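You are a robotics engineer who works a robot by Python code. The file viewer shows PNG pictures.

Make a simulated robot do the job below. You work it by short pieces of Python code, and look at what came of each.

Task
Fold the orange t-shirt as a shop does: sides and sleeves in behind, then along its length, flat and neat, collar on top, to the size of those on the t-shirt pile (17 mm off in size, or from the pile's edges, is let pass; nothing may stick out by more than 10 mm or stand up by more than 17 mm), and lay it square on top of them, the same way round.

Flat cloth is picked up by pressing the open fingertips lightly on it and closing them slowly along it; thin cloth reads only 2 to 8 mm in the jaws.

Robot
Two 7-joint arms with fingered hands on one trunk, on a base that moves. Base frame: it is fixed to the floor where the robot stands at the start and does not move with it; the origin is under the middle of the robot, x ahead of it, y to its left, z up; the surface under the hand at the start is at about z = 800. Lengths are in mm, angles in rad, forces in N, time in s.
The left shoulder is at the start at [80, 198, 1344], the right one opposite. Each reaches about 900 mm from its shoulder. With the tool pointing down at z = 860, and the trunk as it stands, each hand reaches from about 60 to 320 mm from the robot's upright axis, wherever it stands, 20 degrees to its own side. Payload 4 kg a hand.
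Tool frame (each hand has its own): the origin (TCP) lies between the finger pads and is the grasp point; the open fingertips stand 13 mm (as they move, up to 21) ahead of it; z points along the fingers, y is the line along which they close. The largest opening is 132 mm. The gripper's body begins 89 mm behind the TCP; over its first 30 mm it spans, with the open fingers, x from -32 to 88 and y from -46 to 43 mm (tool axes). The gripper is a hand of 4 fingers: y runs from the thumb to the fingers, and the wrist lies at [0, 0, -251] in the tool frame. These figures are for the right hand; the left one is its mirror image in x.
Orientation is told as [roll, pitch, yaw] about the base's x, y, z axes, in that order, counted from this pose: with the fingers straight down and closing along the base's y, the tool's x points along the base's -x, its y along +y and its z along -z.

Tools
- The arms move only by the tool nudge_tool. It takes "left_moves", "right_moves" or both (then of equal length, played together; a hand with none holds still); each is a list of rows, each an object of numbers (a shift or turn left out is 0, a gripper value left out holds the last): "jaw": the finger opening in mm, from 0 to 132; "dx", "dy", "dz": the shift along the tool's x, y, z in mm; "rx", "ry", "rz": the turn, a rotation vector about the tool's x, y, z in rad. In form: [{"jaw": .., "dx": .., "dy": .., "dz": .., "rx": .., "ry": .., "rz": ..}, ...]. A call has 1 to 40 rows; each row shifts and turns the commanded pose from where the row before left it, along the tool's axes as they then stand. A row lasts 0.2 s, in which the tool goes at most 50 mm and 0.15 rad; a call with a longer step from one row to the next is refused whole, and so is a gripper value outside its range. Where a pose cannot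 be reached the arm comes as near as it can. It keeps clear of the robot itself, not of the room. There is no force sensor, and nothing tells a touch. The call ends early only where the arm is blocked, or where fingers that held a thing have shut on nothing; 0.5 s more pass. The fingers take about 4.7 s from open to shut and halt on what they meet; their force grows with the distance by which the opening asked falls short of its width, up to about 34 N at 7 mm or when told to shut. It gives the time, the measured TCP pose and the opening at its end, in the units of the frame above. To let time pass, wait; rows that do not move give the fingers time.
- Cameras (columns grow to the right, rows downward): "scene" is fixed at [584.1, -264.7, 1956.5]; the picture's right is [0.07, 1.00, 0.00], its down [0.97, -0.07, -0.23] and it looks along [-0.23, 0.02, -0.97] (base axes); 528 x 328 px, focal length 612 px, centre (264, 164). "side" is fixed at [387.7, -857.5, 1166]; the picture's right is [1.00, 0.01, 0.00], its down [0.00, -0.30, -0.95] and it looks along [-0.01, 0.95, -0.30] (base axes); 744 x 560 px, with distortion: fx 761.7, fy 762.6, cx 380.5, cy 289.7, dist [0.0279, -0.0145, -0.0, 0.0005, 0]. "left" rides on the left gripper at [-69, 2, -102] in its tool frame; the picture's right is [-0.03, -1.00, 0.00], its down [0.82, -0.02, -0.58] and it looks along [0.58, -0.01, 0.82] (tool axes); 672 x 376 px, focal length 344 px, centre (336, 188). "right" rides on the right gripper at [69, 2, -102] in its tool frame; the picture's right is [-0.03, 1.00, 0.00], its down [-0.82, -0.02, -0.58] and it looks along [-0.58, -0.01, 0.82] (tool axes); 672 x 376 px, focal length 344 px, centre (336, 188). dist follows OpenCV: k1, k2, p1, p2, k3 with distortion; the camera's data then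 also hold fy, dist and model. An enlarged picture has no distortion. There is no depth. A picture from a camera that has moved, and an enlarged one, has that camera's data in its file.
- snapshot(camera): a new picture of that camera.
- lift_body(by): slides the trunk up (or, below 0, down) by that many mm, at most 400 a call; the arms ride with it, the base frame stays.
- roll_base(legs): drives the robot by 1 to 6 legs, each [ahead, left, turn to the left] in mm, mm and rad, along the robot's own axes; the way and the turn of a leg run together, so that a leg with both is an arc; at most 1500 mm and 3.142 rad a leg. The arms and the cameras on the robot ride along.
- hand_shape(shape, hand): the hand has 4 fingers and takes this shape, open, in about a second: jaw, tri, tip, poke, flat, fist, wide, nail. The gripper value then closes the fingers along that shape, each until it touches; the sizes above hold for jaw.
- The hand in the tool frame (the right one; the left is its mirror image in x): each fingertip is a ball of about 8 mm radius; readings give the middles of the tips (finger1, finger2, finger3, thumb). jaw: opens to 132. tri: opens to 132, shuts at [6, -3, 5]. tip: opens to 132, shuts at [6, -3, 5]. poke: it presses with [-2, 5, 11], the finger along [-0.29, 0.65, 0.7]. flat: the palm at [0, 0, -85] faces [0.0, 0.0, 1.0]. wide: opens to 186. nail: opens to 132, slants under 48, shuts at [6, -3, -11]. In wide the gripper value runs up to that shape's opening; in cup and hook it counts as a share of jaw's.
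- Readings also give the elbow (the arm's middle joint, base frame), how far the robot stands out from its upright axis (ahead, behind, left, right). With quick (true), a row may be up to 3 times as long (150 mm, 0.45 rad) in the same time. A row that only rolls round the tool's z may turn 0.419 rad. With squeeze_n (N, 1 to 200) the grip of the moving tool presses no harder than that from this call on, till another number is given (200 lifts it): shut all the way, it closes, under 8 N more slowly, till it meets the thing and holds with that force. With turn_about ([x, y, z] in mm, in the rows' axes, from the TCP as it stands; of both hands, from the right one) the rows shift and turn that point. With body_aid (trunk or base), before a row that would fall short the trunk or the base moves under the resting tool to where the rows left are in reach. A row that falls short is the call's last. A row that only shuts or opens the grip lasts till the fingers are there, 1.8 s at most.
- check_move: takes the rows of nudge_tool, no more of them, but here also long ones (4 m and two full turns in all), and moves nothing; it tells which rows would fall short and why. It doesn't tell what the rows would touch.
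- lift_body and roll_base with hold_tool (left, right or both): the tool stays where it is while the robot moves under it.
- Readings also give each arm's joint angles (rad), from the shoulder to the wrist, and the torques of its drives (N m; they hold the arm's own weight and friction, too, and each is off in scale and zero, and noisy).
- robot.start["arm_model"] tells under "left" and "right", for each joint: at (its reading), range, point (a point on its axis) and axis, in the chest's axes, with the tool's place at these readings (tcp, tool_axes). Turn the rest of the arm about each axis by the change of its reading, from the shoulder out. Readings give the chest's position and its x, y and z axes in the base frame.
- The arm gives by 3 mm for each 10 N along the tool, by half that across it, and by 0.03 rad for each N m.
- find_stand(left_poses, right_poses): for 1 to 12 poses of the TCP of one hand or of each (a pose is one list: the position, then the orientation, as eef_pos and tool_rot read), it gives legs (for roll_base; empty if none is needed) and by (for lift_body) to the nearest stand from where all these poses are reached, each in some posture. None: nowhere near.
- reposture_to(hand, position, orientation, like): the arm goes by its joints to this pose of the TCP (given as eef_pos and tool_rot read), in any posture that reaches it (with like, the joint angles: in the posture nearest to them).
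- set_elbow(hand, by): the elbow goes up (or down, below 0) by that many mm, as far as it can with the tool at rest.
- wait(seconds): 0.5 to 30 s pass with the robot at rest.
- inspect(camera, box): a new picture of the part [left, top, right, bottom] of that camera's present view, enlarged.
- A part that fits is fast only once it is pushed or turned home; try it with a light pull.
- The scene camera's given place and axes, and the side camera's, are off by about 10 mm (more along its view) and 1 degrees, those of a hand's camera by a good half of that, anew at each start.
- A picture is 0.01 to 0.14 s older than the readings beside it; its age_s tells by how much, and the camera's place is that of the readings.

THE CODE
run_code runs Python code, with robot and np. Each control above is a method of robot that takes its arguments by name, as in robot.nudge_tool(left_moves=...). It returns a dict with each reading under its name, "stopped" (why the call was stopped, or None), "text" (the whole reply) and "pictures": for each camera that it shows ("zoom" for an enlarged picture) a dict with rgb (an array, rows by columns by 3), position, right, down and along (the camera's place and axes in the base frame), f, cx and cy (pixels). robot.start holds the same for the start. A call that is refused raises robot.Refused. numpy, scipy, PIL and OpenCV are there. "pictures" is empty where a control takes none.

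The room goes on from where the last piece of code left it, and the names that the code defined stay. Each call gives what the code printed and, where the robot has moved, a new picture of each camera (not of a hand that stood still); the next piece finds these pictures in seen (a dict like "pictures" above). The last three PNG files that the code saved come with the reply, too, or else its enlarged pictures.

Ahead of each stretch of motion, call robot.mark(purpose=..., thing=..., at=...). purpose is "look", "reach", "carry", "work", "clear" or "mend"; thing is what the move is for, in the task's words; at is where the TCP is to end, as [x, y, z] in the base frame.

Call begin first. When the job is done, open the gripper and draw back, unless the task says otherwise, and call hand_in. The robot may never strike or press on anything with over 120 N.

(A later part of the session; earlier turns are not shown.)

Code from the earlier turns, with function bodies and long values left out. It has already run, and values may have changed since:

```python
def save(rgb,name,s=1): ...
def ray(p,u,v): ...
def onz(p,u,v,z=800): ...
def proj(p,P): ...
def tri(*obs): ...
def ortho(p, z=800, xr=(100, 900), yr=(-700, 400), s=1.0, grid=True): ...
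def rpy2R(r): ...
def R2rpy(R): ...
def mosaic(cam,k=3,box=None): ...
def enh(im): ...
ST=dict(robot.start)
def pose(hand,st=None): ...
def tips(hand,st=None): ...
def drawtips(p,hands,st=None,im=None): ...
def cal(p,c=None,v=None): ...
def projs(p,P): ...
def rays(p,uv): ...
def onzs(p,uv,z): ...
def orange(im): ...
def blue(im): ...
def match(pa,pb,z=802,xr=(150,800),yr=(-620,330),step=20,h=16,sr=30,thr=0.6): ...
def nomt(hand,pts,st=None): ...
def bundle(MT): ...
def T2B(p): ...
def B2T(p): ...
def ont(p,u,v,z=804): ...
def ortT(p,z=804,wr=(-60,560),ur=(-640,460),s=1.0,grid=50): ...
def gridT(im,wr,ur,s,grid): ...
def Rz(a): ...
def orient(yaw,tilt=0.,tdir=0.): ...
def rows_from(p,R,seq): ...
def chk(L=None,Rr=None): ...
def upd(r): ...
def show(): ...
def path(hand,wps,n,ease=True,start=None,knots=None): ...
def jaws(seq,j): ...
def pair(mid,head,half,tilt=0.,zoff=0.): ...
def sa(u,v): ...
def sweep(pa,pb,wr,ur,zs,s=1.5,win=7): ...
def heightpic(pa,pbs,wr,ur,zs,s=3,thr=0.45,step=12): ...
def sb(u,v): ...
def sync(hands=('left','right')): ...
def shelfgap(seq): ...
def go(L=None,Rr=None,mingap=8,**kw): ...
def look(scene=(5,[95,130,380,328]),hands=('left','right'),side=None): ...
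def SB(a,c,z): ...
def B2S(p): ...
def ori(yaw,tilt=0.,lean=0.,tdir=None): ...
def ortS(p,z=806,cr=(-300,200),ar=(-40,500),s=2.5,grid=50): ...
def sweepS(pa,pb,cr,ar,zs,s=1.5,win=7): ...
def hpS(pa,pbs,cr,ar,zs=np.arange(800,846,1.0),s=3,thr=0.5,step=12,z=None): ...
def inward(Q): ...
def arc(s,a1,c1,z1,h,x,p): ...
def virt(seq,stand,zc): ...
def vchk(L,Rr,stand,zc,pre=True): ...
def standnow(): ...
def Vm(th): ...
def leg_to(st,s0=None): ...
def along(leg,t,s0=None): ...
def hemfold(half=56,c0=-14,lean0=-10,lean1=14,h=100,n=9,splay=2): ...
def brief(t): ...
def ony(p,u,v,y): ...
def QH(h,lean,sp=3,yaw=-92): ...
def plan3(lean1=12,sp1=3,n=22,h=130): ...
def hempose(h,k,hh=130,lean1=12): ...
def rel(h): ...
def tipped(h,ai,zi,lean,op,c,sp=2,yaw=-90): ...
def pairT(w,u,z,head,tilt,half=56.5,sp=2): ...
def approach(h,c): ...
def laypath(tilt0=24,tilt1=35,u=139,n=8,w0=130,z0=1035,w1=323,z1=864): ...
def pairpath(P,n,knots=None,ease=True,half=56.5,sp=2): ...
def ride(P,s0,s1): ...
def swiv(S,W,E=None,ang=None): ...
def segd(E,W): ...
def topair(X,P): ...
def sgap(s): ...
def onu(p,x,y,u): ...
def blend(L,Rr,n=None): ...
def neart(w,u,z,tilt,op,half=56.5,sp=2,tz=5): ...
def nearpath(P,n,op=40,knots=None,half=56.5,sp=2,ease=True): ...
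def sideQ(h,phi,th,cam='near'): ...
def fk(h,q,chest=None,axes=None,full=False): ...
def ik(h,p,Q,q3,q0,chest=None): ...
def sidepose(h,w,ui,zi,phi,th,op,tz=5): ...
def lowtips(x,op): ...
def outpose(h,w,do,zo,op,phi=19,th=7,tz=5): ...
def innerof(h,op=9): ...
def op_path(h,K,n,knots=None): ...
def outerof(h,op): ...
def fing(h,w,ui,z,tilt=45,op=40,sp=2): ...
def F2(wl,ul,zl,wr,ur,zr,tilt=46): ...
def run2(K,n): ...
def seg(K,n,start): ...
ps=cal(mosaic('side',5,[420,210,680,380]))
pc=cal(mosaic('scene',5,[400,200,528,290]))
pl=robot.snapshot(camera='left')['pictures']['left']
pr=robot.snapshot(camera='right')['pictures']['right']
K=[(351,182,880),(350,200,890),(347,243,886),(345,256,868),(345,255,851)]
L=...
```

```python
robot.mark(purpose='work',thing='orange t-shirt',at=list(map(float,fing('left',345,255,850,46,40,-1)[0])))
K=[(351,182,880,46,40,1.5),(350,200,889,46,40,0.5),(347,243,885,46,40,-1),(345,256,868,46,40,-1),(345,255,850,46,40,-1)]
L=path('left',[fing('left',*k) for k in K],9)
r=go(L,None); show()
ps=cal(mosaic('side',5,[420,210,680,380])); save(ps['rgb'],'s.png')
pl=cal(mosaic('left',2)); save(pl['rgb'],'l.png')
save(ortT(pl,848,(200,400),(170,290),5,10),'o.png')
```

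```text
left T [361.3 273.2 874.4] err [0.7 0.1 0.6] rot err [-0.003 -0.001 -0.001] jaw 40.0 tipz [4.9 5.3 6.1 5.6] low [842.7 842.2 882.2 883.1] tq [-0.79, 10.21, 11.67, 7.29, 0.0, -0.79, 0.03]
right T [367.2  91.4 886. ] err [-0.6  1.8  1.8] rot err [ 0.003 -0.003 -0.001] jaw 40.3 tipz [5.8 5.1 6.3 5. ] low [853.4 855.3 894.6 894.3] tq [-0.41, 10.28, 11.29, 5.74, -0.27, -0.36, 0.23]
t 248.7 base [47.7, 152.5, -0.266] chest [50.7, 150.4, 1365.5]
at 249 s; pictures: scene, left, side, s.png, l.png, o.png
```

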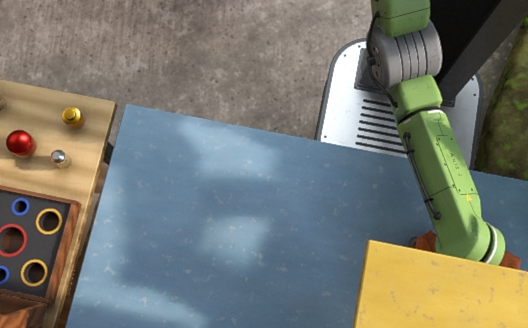

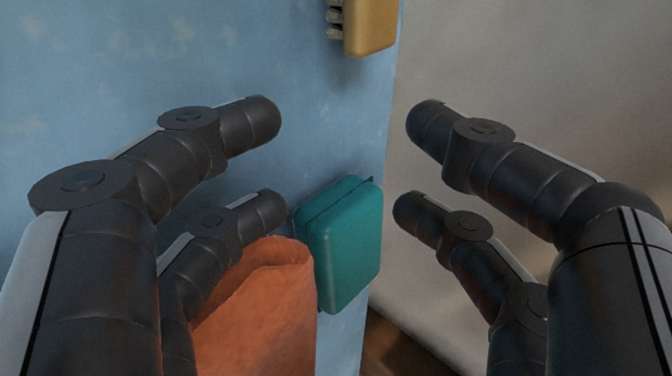

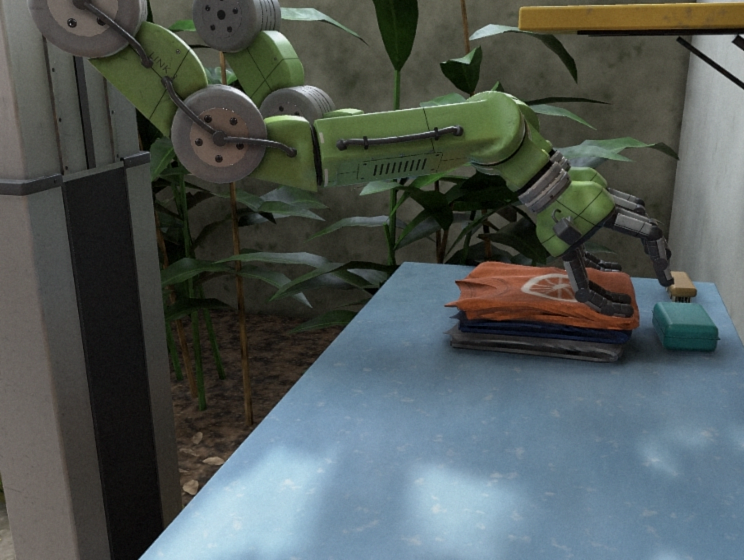

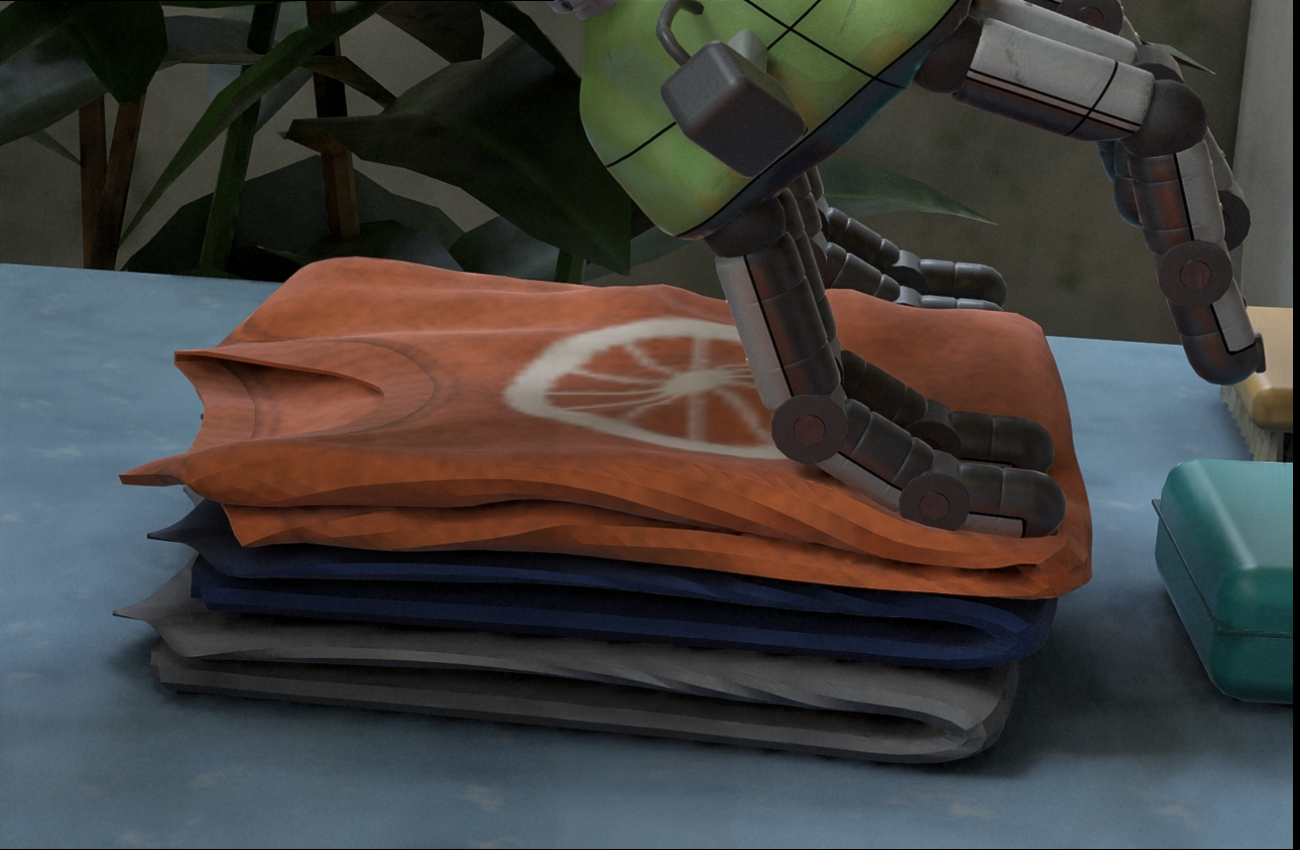

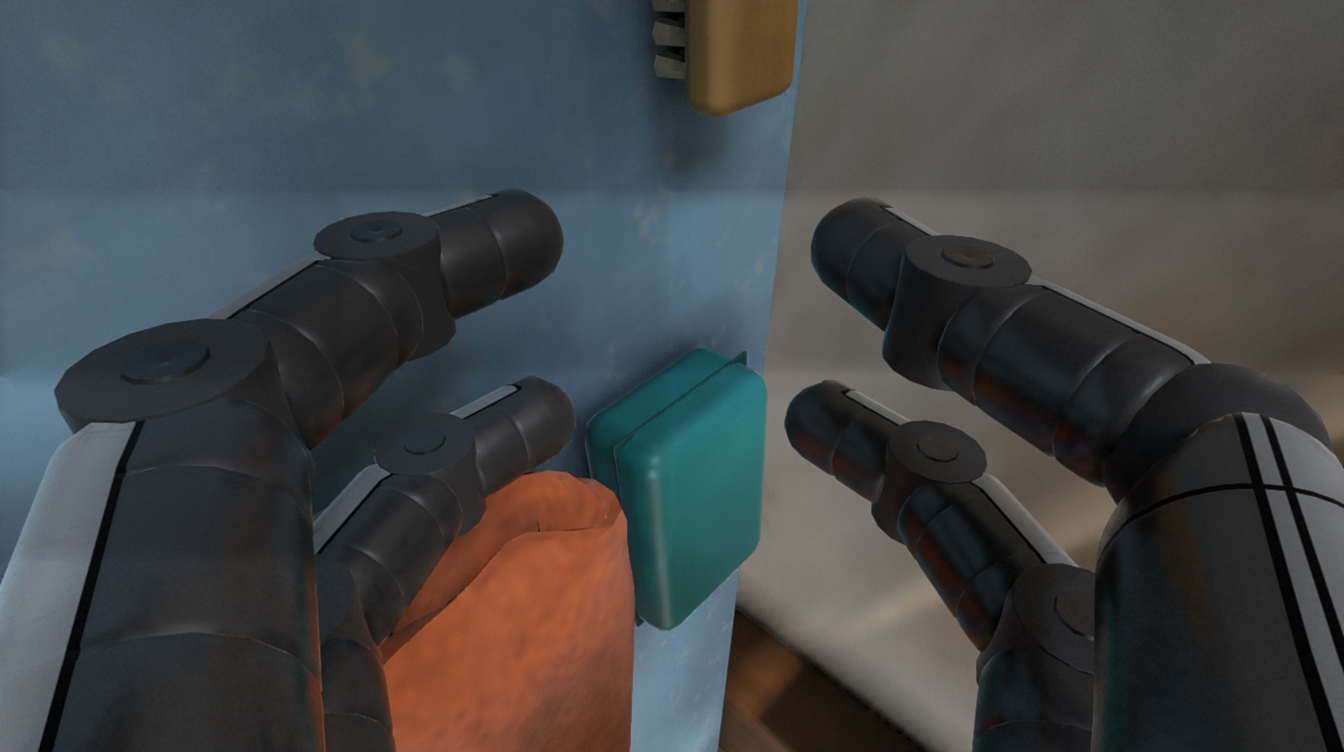

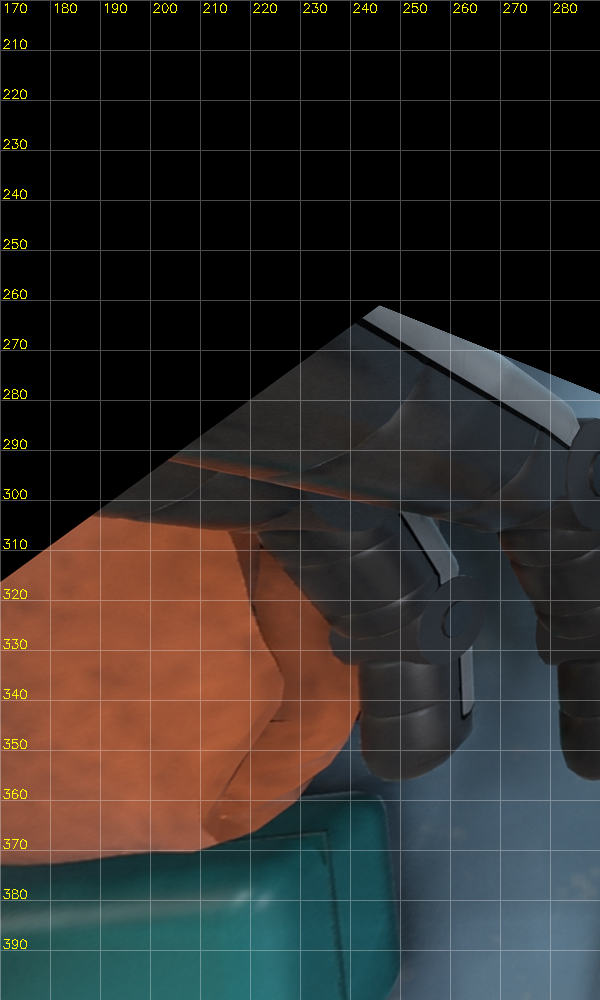

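```python
robot.mark(purpose='work',thing='orange t-shirt',at=list(map(float,fing('left',345,239,850.5,46,40,-1)[0])))
K=[(345,247,849.5,46,40,-1),(345,239,850.5,46,40,-1)]
L=path('left',[fing('left',*k) for k in K],4)
r=go(L,None); show()
ps=cal(mosaic('side',5,[420,210,680,380])); save(ps['rgb'],'s.png')
pl=cal(mosaic('left',2)); save(pl['rgb'],'l.png')
save(ortT(pl,848,(280,400),(170,290),6,10),'o.png')
```

```text
left T [361.  257.1 875.3] err [0.4 0.  1. ] rot err [-0.004 -0.001 -0.001] jaw 40.0 tipz [4.9 5.3 6.1 5.6] low [843.6 843.1 883.2 884. ] tq [-0.84, 10.93, 11.51, 6.62, -0.03, -0.69, 0.05]
right T [367.1  91.5 885.9] err [-0.7  1.9  1.7] rot err [ 0.003 -0.003 -0.001] jaw 40.7 tipz [4.3 6.2 6.3 5. ] low [854.3 853.9 894.5 894.2] tq [-0.32, 10.4, 11.45, 5.8, -0.27, -0.41, 0.19]
t 250.0 base [47.7, 152.5, -0.266] chest [50.6, 150.4, 1365.5]
at 250 s; pictures: scene, left, side, s.png, l.png, o.png
```

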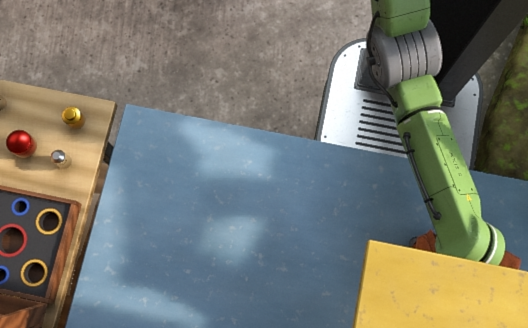

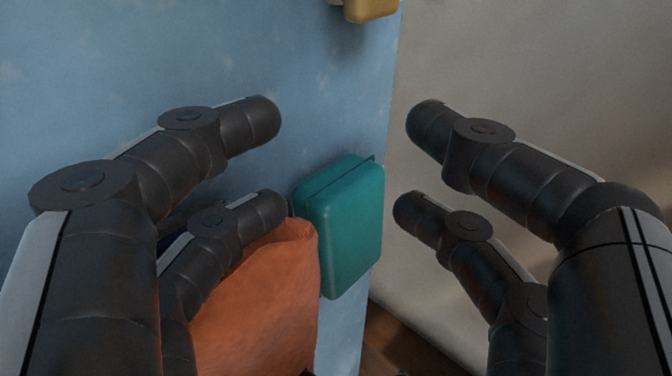

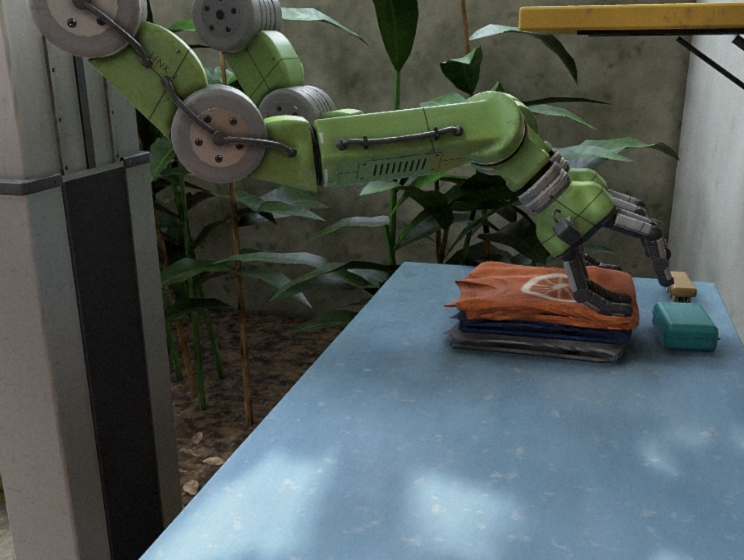

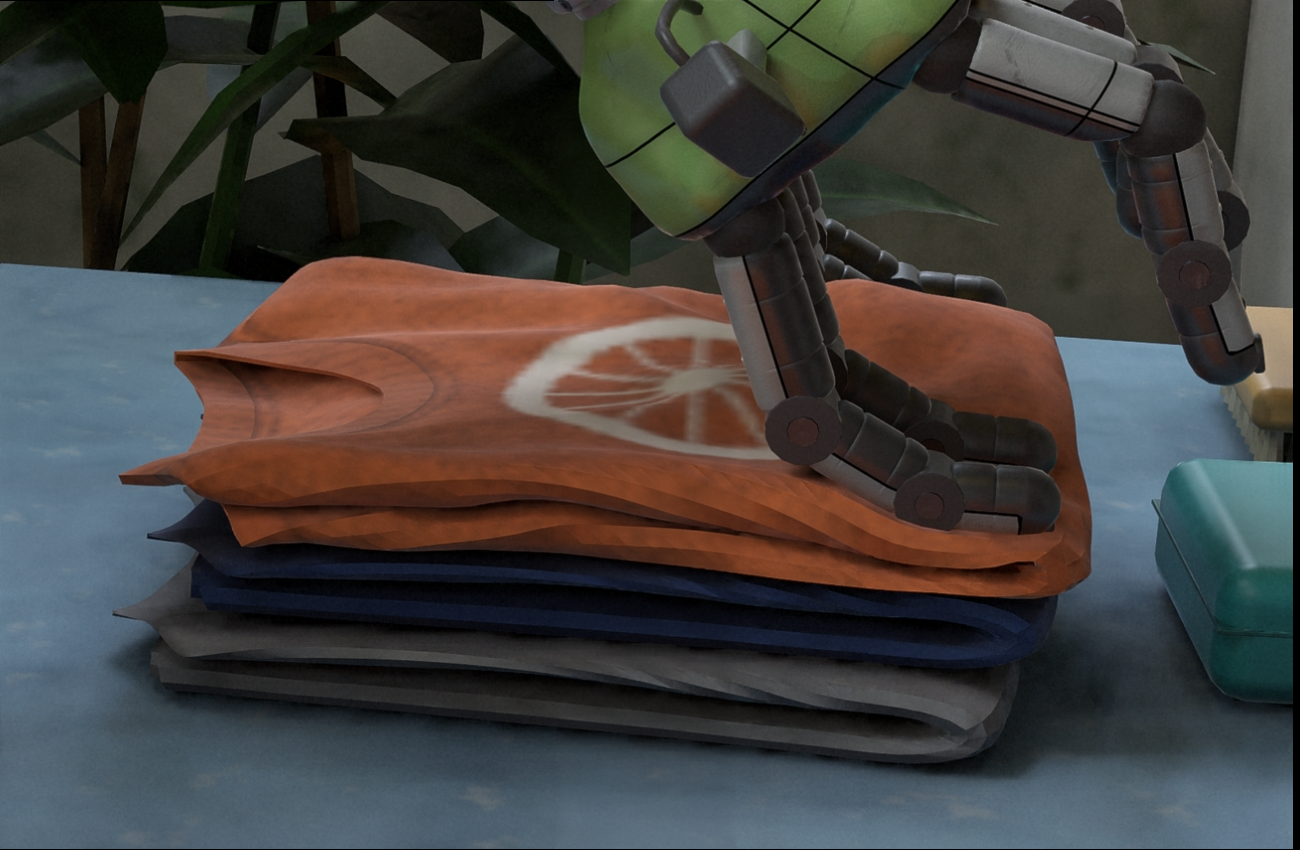

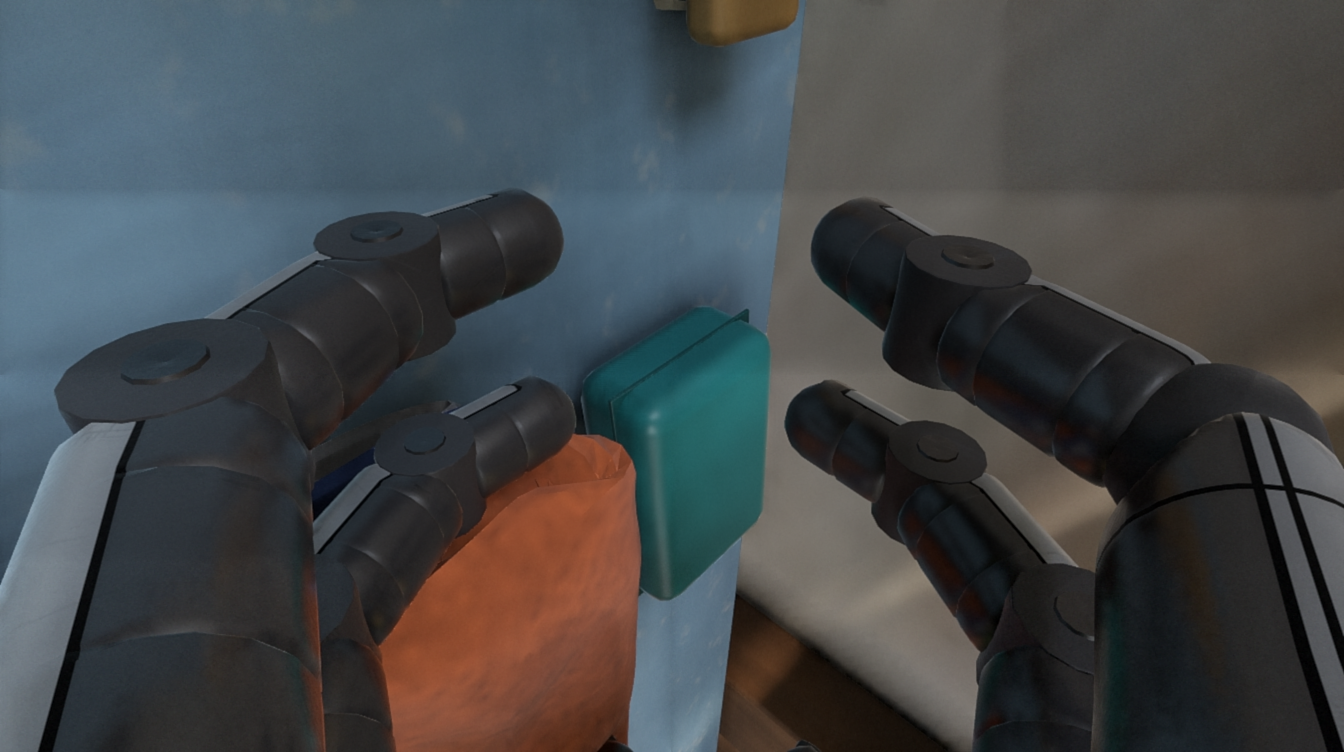

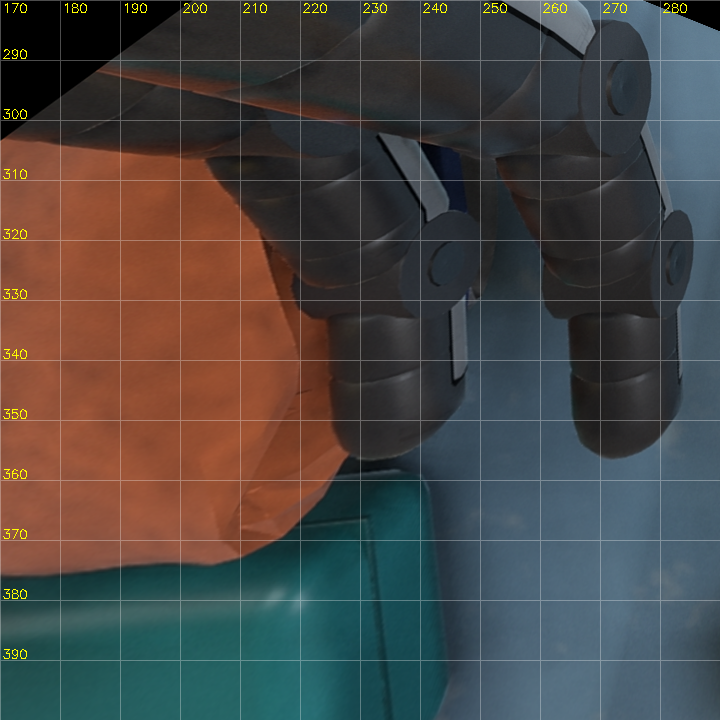

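```python
KL=[(345,248,853,46,40,-1),(325,262,858,46,40,-1),(270,264,858,46,40,0),(220,260,853,46,40,1),(211,256,849,46,40,1)]
KR=[(352,108,880),(335,85,893),(275,40,888),(220,29,866),(211,30,848.5)]
robot.mark(purpose='work',thing='orange t-shirt',at=list(map(float,fing('left',*KL[-1])[0])))
kn=[0,0.12,0.27,0.58,0.88,1]
L=path('left',[fing('left',*k) for k in KL],12,knots=kn); Rr=path('right',[fing('right',*k,46) for k in KR],12,knots=kn)
go(L,Rr,dry=True)
for a,b in zip(L,Rr): print(B2T(a[0]).round(0),B2T(b[0]).round(0))
```

```text
shelf gap 61
shelf gap 29
left_moves 12 19.8 0.006
right_moves 12 27.6 0.0
every row is in reach
[362. 260. 875.] [368.  90. 893.]
[361. 266. 877.] [368.  90. 903.]
[352. 274. 880.] [362.  80. 912.]
[337. 281. 882.] [348.  63. 916.]
[320. 283. 882.] [330.  46. 915.]
[300. 283. 882.] [308.  29. 913.]
[281. 282. 882.] [286.  20. 910.]
[262. 281. 880.] [265.  16. 905.]
[246. 280. 878.] [247.  12. 897.]
[236. 278. 876.] [236.  11. 889.]
[230. 276. 874.] [230.  11. 880.]
[227. 274. 872.] [227.  12. 872.]
at 250 s; pictures: scene, side
```

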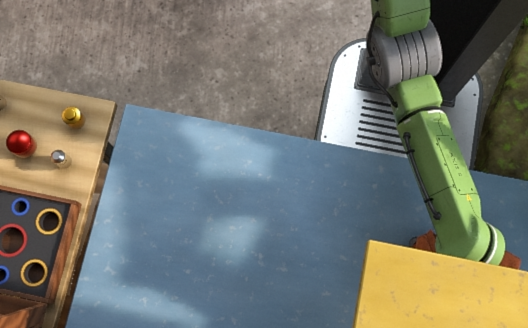

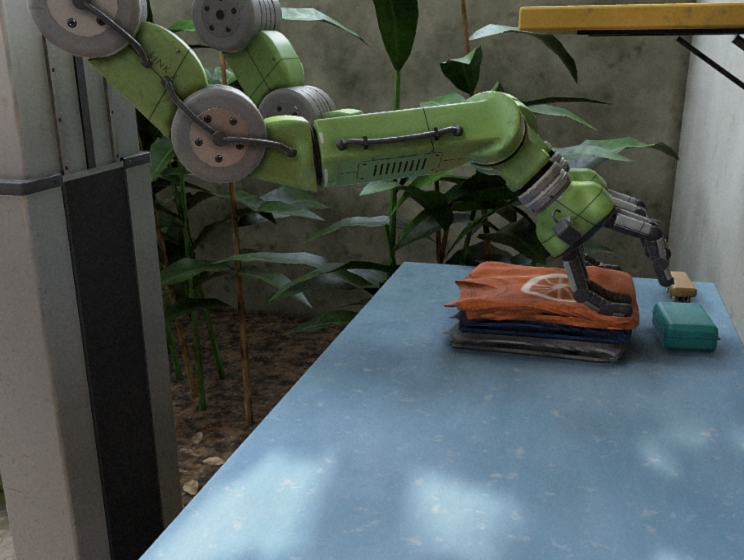

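```python
r=go(L,Rr); show()
ps=cal(mosaic('side',5,[420,210,680,380])); save(ps['rgb'],'s.png')
pl=cal(mosaic('left',2)); pr=cal(mosaic('right',2)); save(np.vstack([pl['rgb'],pr['rgb']]),'l.png',0.9)
save(np.hstack([ortT(pr,848,(150,390),(10,110),4,10),ortT(pl,848,(150,390),(170,280),4,10)]),'o.png')
```

```text
left T [226.9 274.  873. ] err [-0.2  0.   0.6] rot err [ 0.002 -0.004  0.008] jaw 40.0 tipz [4.9 5.3 6.1 5.6] low [841.  841.1 881.2 881.4] tq [-0.42, 4.42, 8.55, 7.33, 0.03, -0.75, 0.04]
right T [225.9  13.2 873.1] err [-1.   1.7  1.4] rot err [ 0.003 -0.003 -0.001] jaw 40.7 tipz [5.1 5.1 6.3 5. ] low [840.1 841.7 881.7 881.4] tq [-0.2, 4.2, 9.31, 6.3, -0.4, -0.65, 0.23]
t 254.2 base [47.7, 152.5, -0.266] chest [49.1, 150.4, 1365.5]
at 254 s; pictures: scene, right, left, side, s.png, l.png, o.png
```

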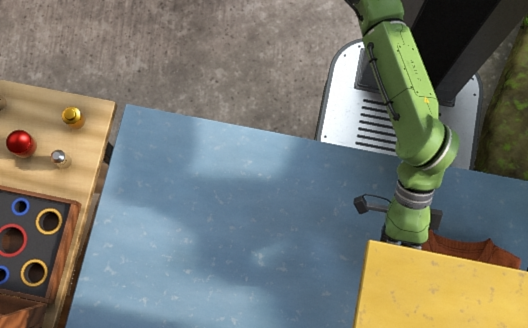

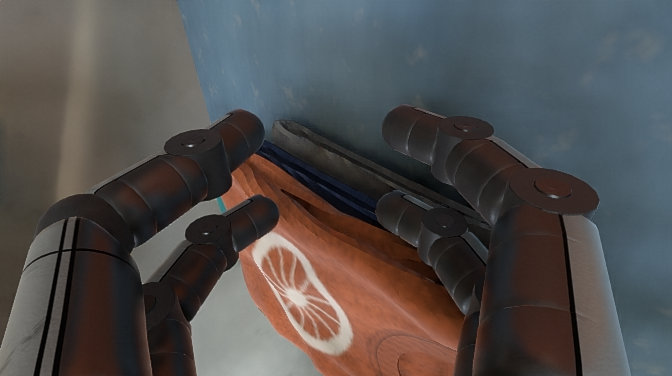

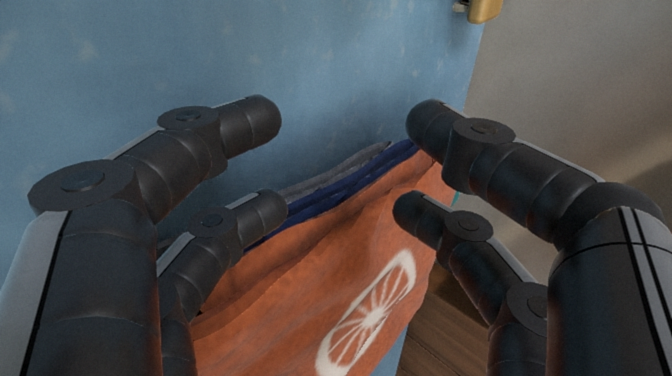

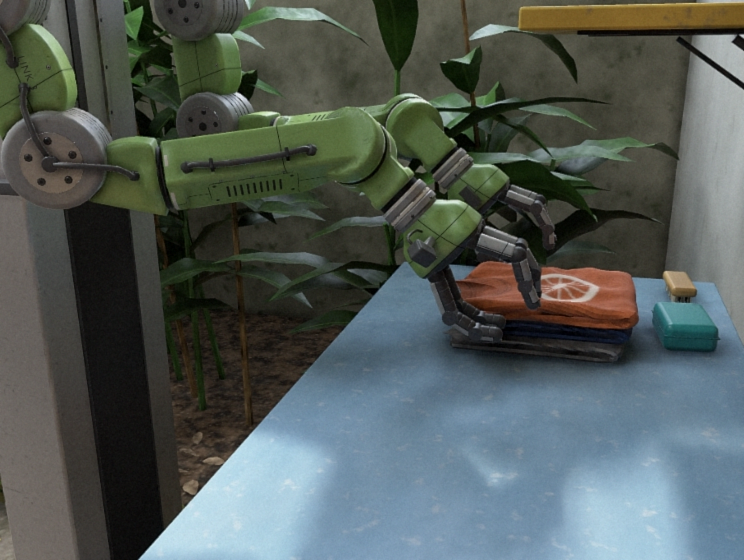

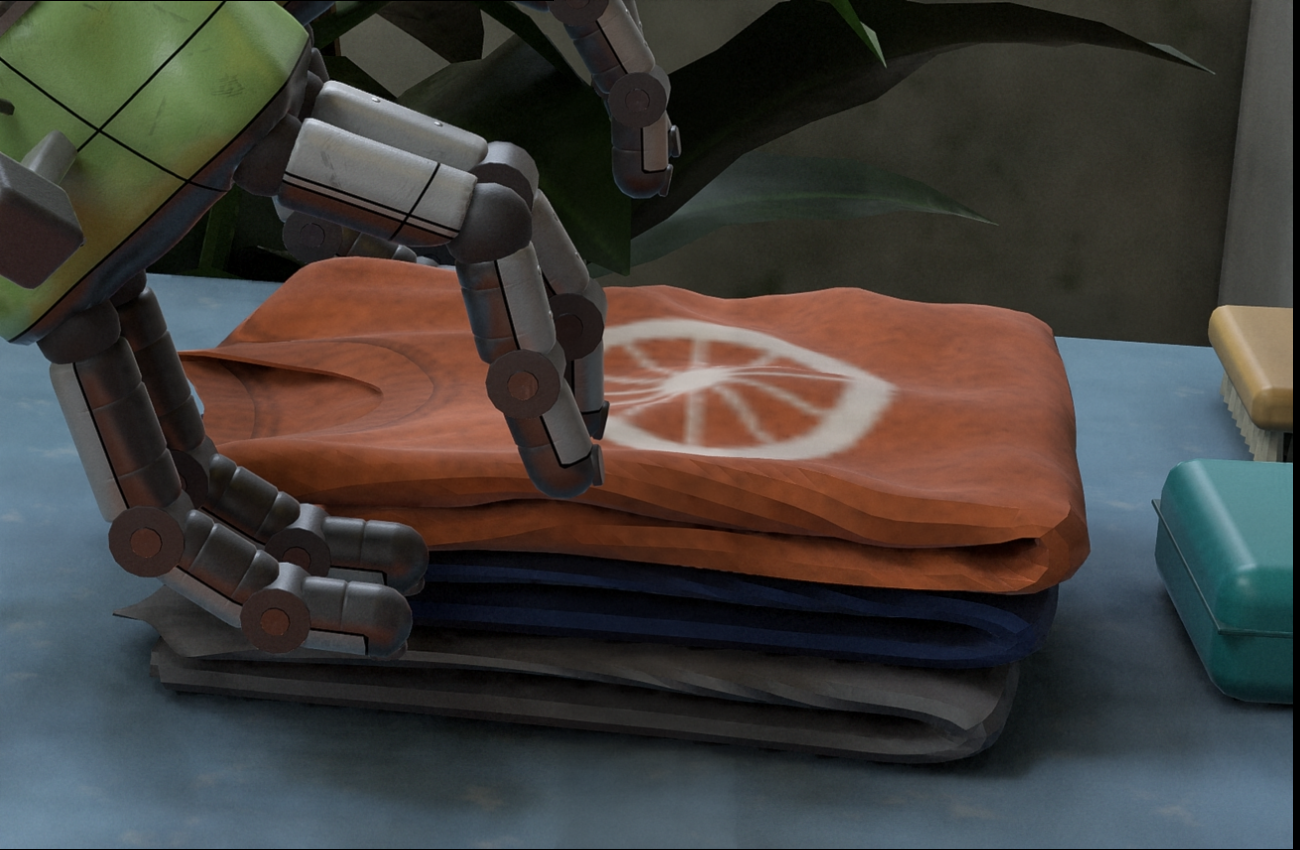

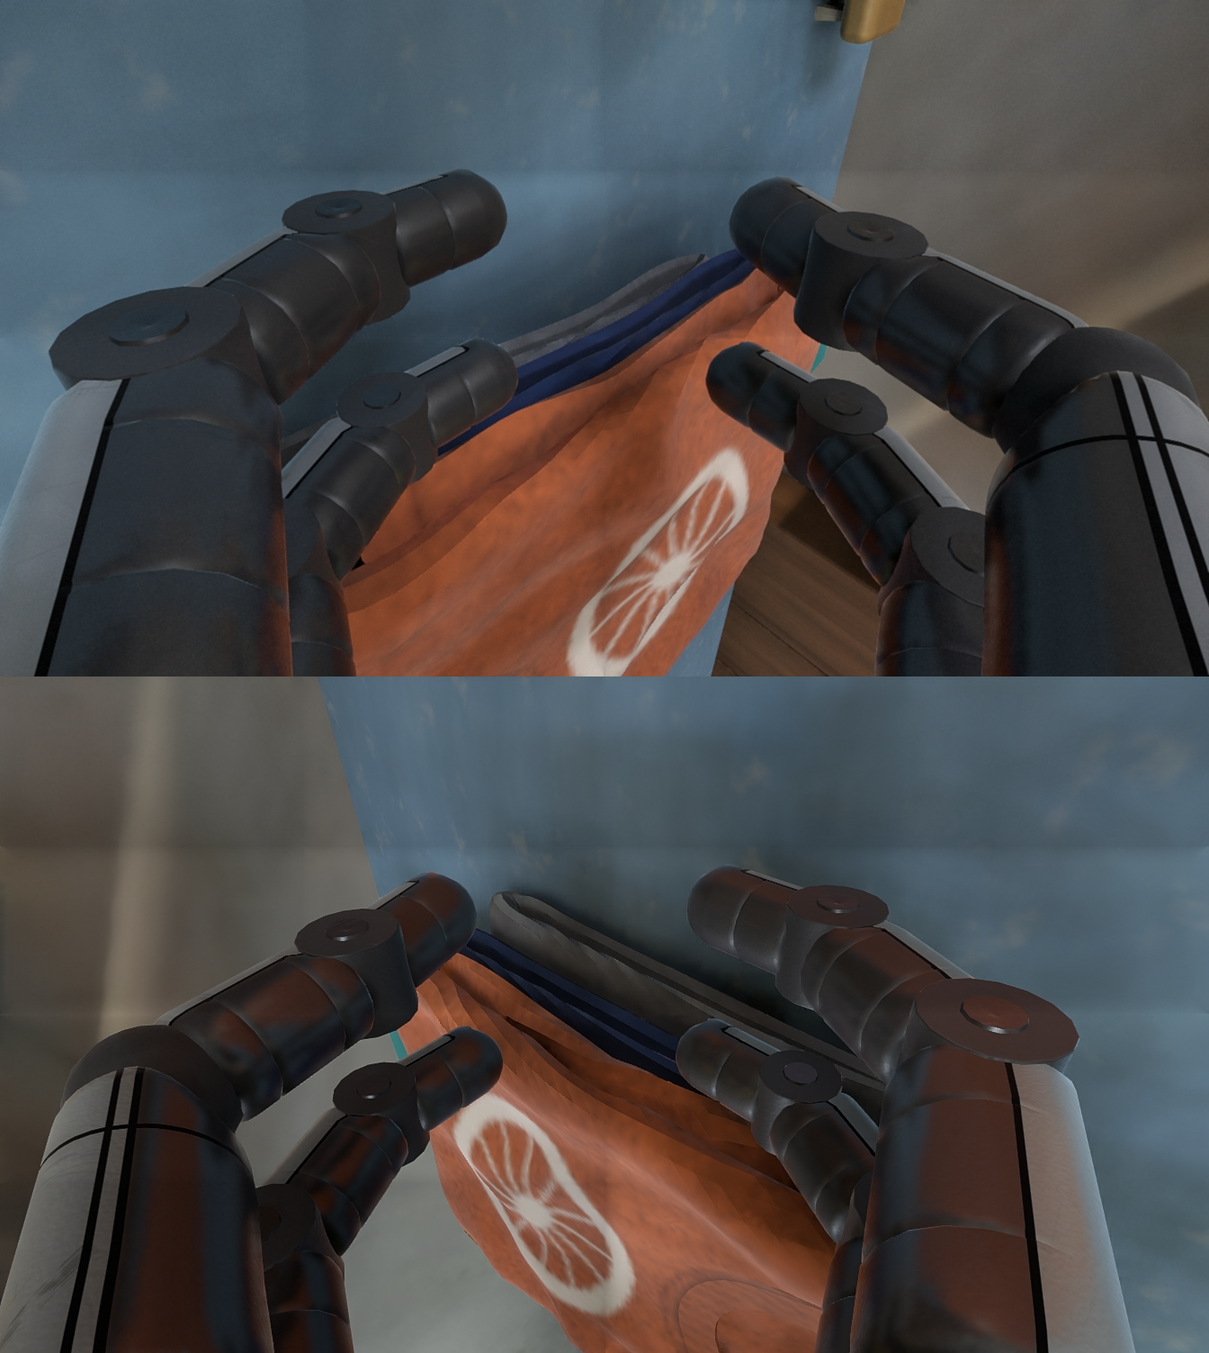

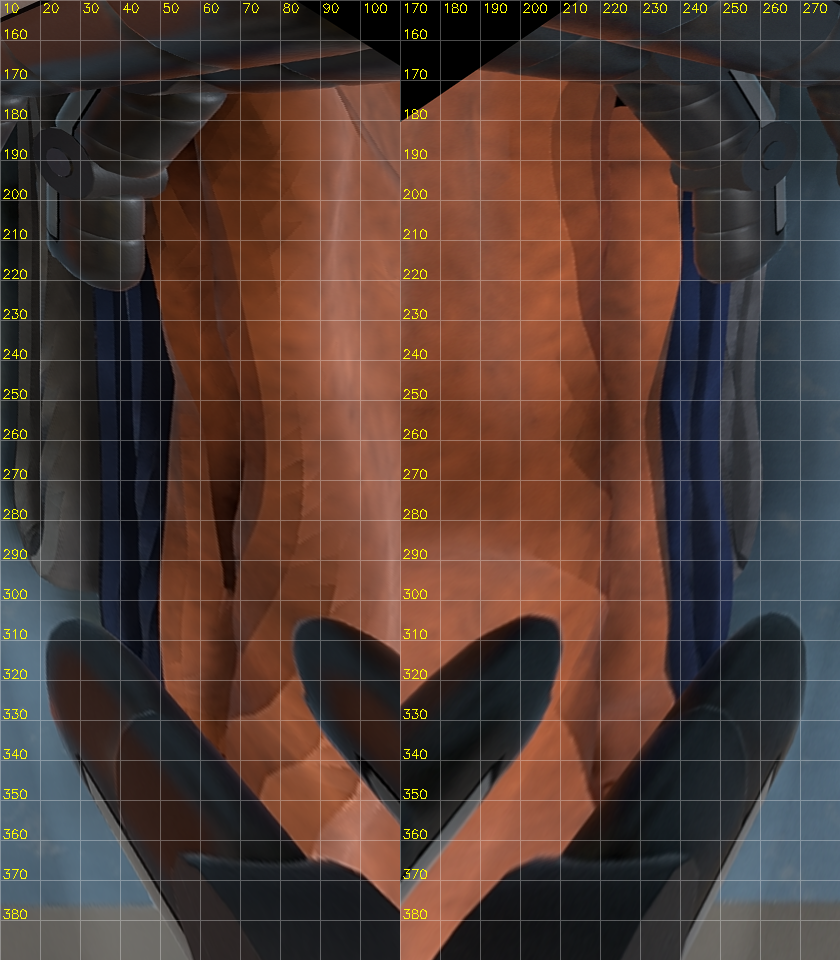

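```python
KL=[(211,248,848.5,46,40,1),(211,239.5,849.5,46,40,1)]
KR=[(212,37,848),(212,45,848.5)]
robot.mark(purpose='work',thing='orange t-shirt',at=list(map(float,fing('left',*KL[-1])[0])))
L=path('left',[fing('left',*k) for k in KL],4); Rr=path('right',[fing('right',*k,46) for k in KR],4)
r=go(L,Rr); show()
ps=cal(mosaic('side',5,[420,210,680,380])); save(ps['rgb'],'s.png')
pl=cal(mosaic('left',2)); pr=cal(mosaic('right',2)); save(np.vstack([pl['rgb'],pr['rgb']]),'l.png',0.9)
save(np.hstack([ortT(pr,848,(150,390),(10,110),4,10),ortT(pl,848,(150,390),(170,280),4,10)]),'o.png')
```

```text
left T [226.4 257.8 873.8] err [-0.6  0.3  0.9] rot err [ 0.002 -0.013  0.009] jaw 40.0 tipz [4.9 5.3 6.1 5.6] low [841.6 841.8 882.2 882.4] tq [-0.38, 3.97, 8.34, 7.31, 0.03, -0.71, 0.03]
right T [227.   27.8 873.1] err [-1.   1.2  1.4] rot err [ 0.003 -0.003 -0.001] jaw 40.7 tipz [5.1 5.1 6.3 5. ] low [840.1 841.7 881.7 881.4] tq [-0.43, 4.62, 9.46, 6.13, -0.42, -0.57, 0.21]
t 255.2 base [47.7, 152.5, -0.266] chest [49.0, 150.4, 1365.5]
at 255 s; pictures: scene, right, left, side, s.png, l.png, o.png
```

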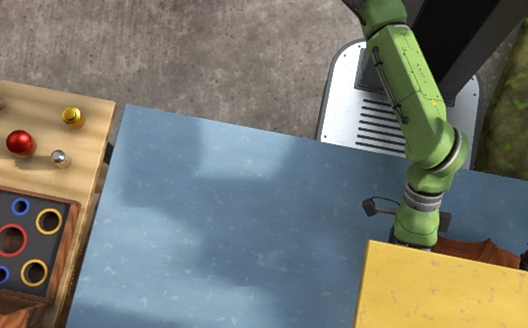

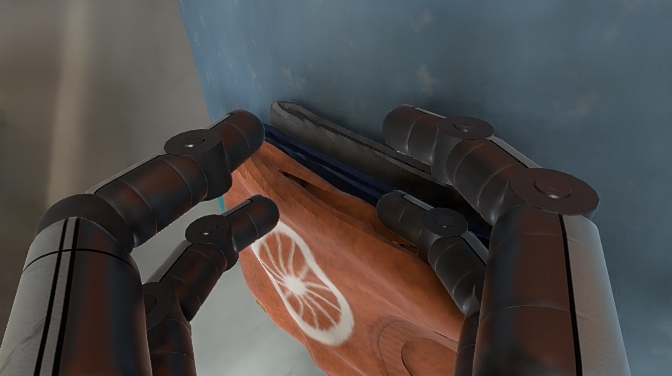

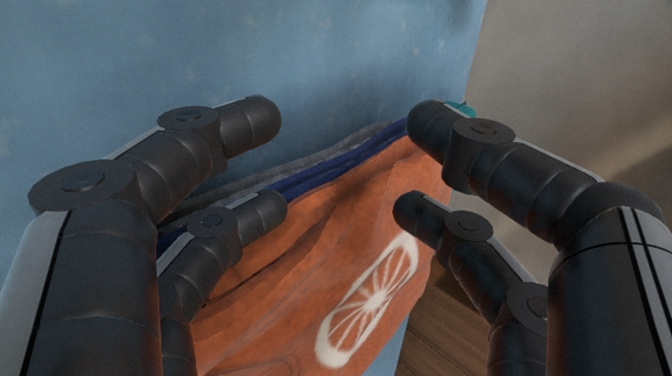

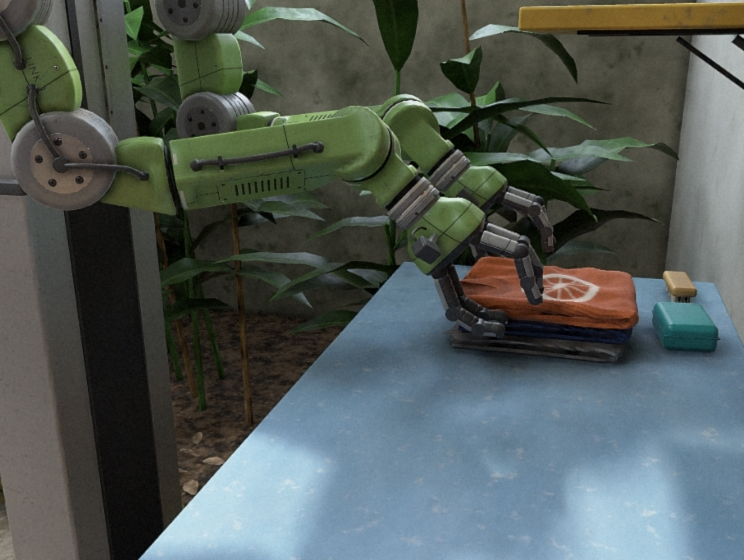

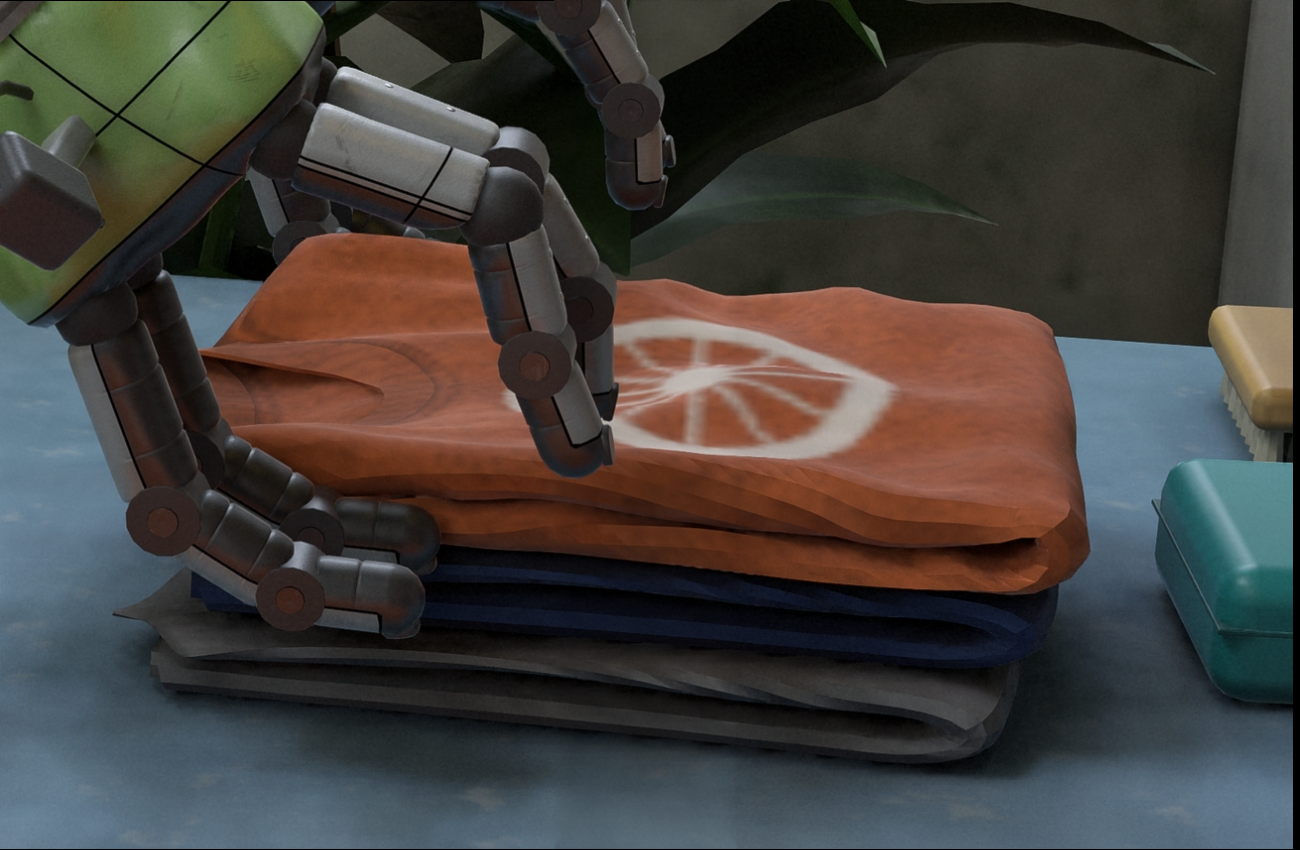

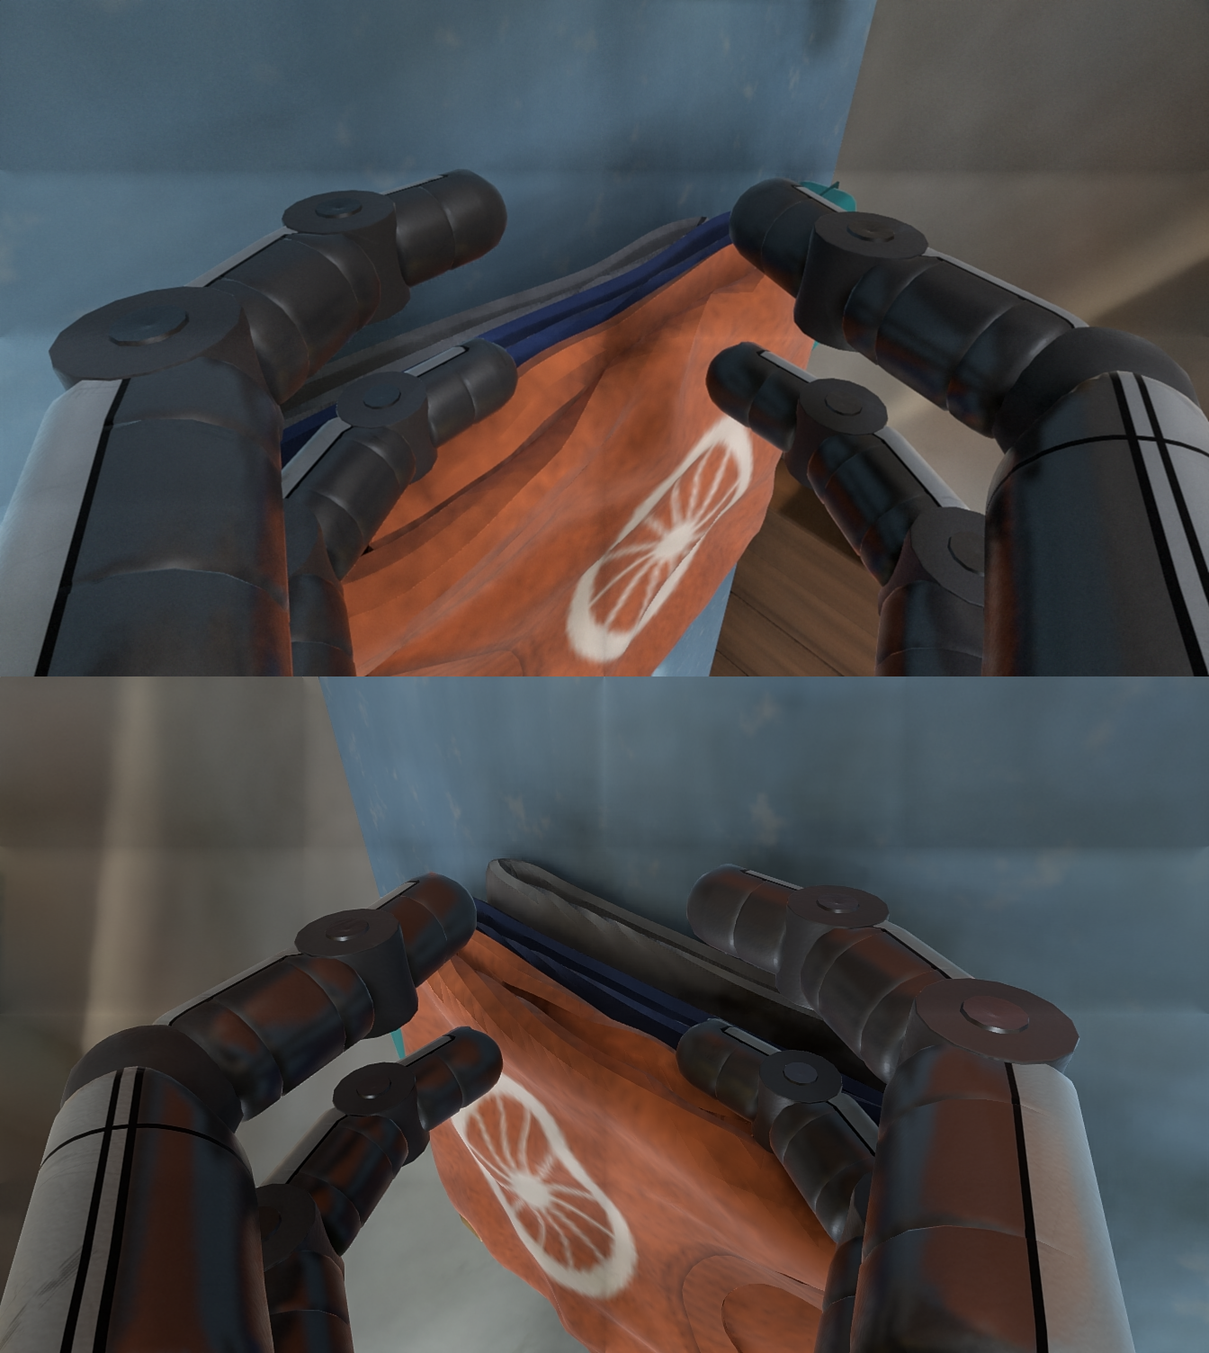

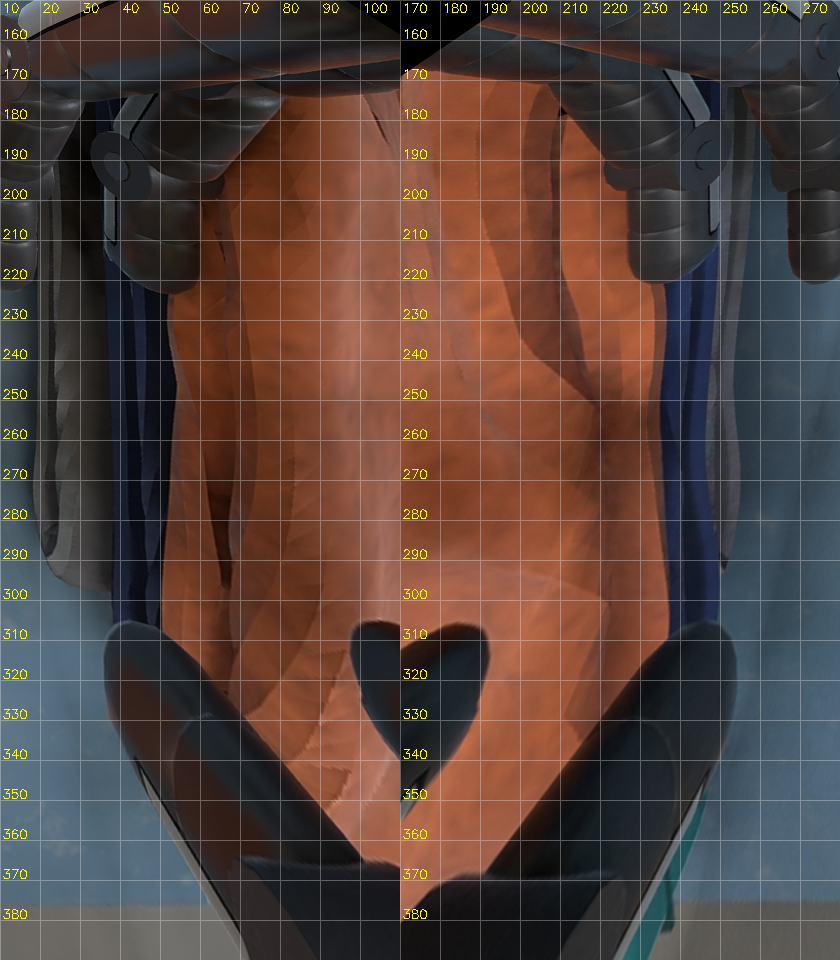

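```python
KL=[(210,247,852,46,40,1),(205,255,868,46,40,1),(195,250,893,46,40,1)]
KR=[(211,38,850),(205,30,868),(195,36,893)]
robot.mark(purpose='clear',thing='orange t-shirt',at=list(map(float,fing('left',*KL[-1])[0])))
L=path('left',[fing('left',*k) for k in KL],6); Rr=path('right',[fing('right',*k,46) for k in KR],6)
r=go(L,Rr); show()
ps=cal(mosaic('side',5,[420,210,680,380])); save(ps['rgb'],'s.png')
pl=cal(mosaic('left',2)); pr=cal(mosaic('right',2)); save(np.vstack([pl['rgb'],pr['rgb']]),'l.png',0.9)
save(np.hstack([ortT(pr,848,(120,390),(10,110),4,10),ortT(pl,848,(120,390),(170,280),4,10)]),'o.png')
```

```text
left T [209.8 267.7 917. ] err [-1.4 -0.   0.6] rot err [ 0.002 -0.013  0.009] jaw 40.0 tipz [4.9 5.3 6.1 5.6] low [884.8 885.  925.4 925.6] tq [-0.02, 3.45, 8.29, 7.11, 0.12, -0.86, -0.06]
right T [209.4  18.7 917. ] err [-1.6  1.3  0.8] rot err [ 0.003 -0.003 -0.001] jaw 40.7 tipz [5.1 5.1 6.3 5. ] low [884.  885.6 925.6 925.3] tq [-0.59, 3.33, 9.62, 6.5, -0.47, -0.61, 0.2]
t 257.0 base [47.7, 152.5, -0.266] chest [48.8, 150.5, 1365.5]
at 257 s; pictures: scene, right, left, side, s.png, l.png, o.png
```

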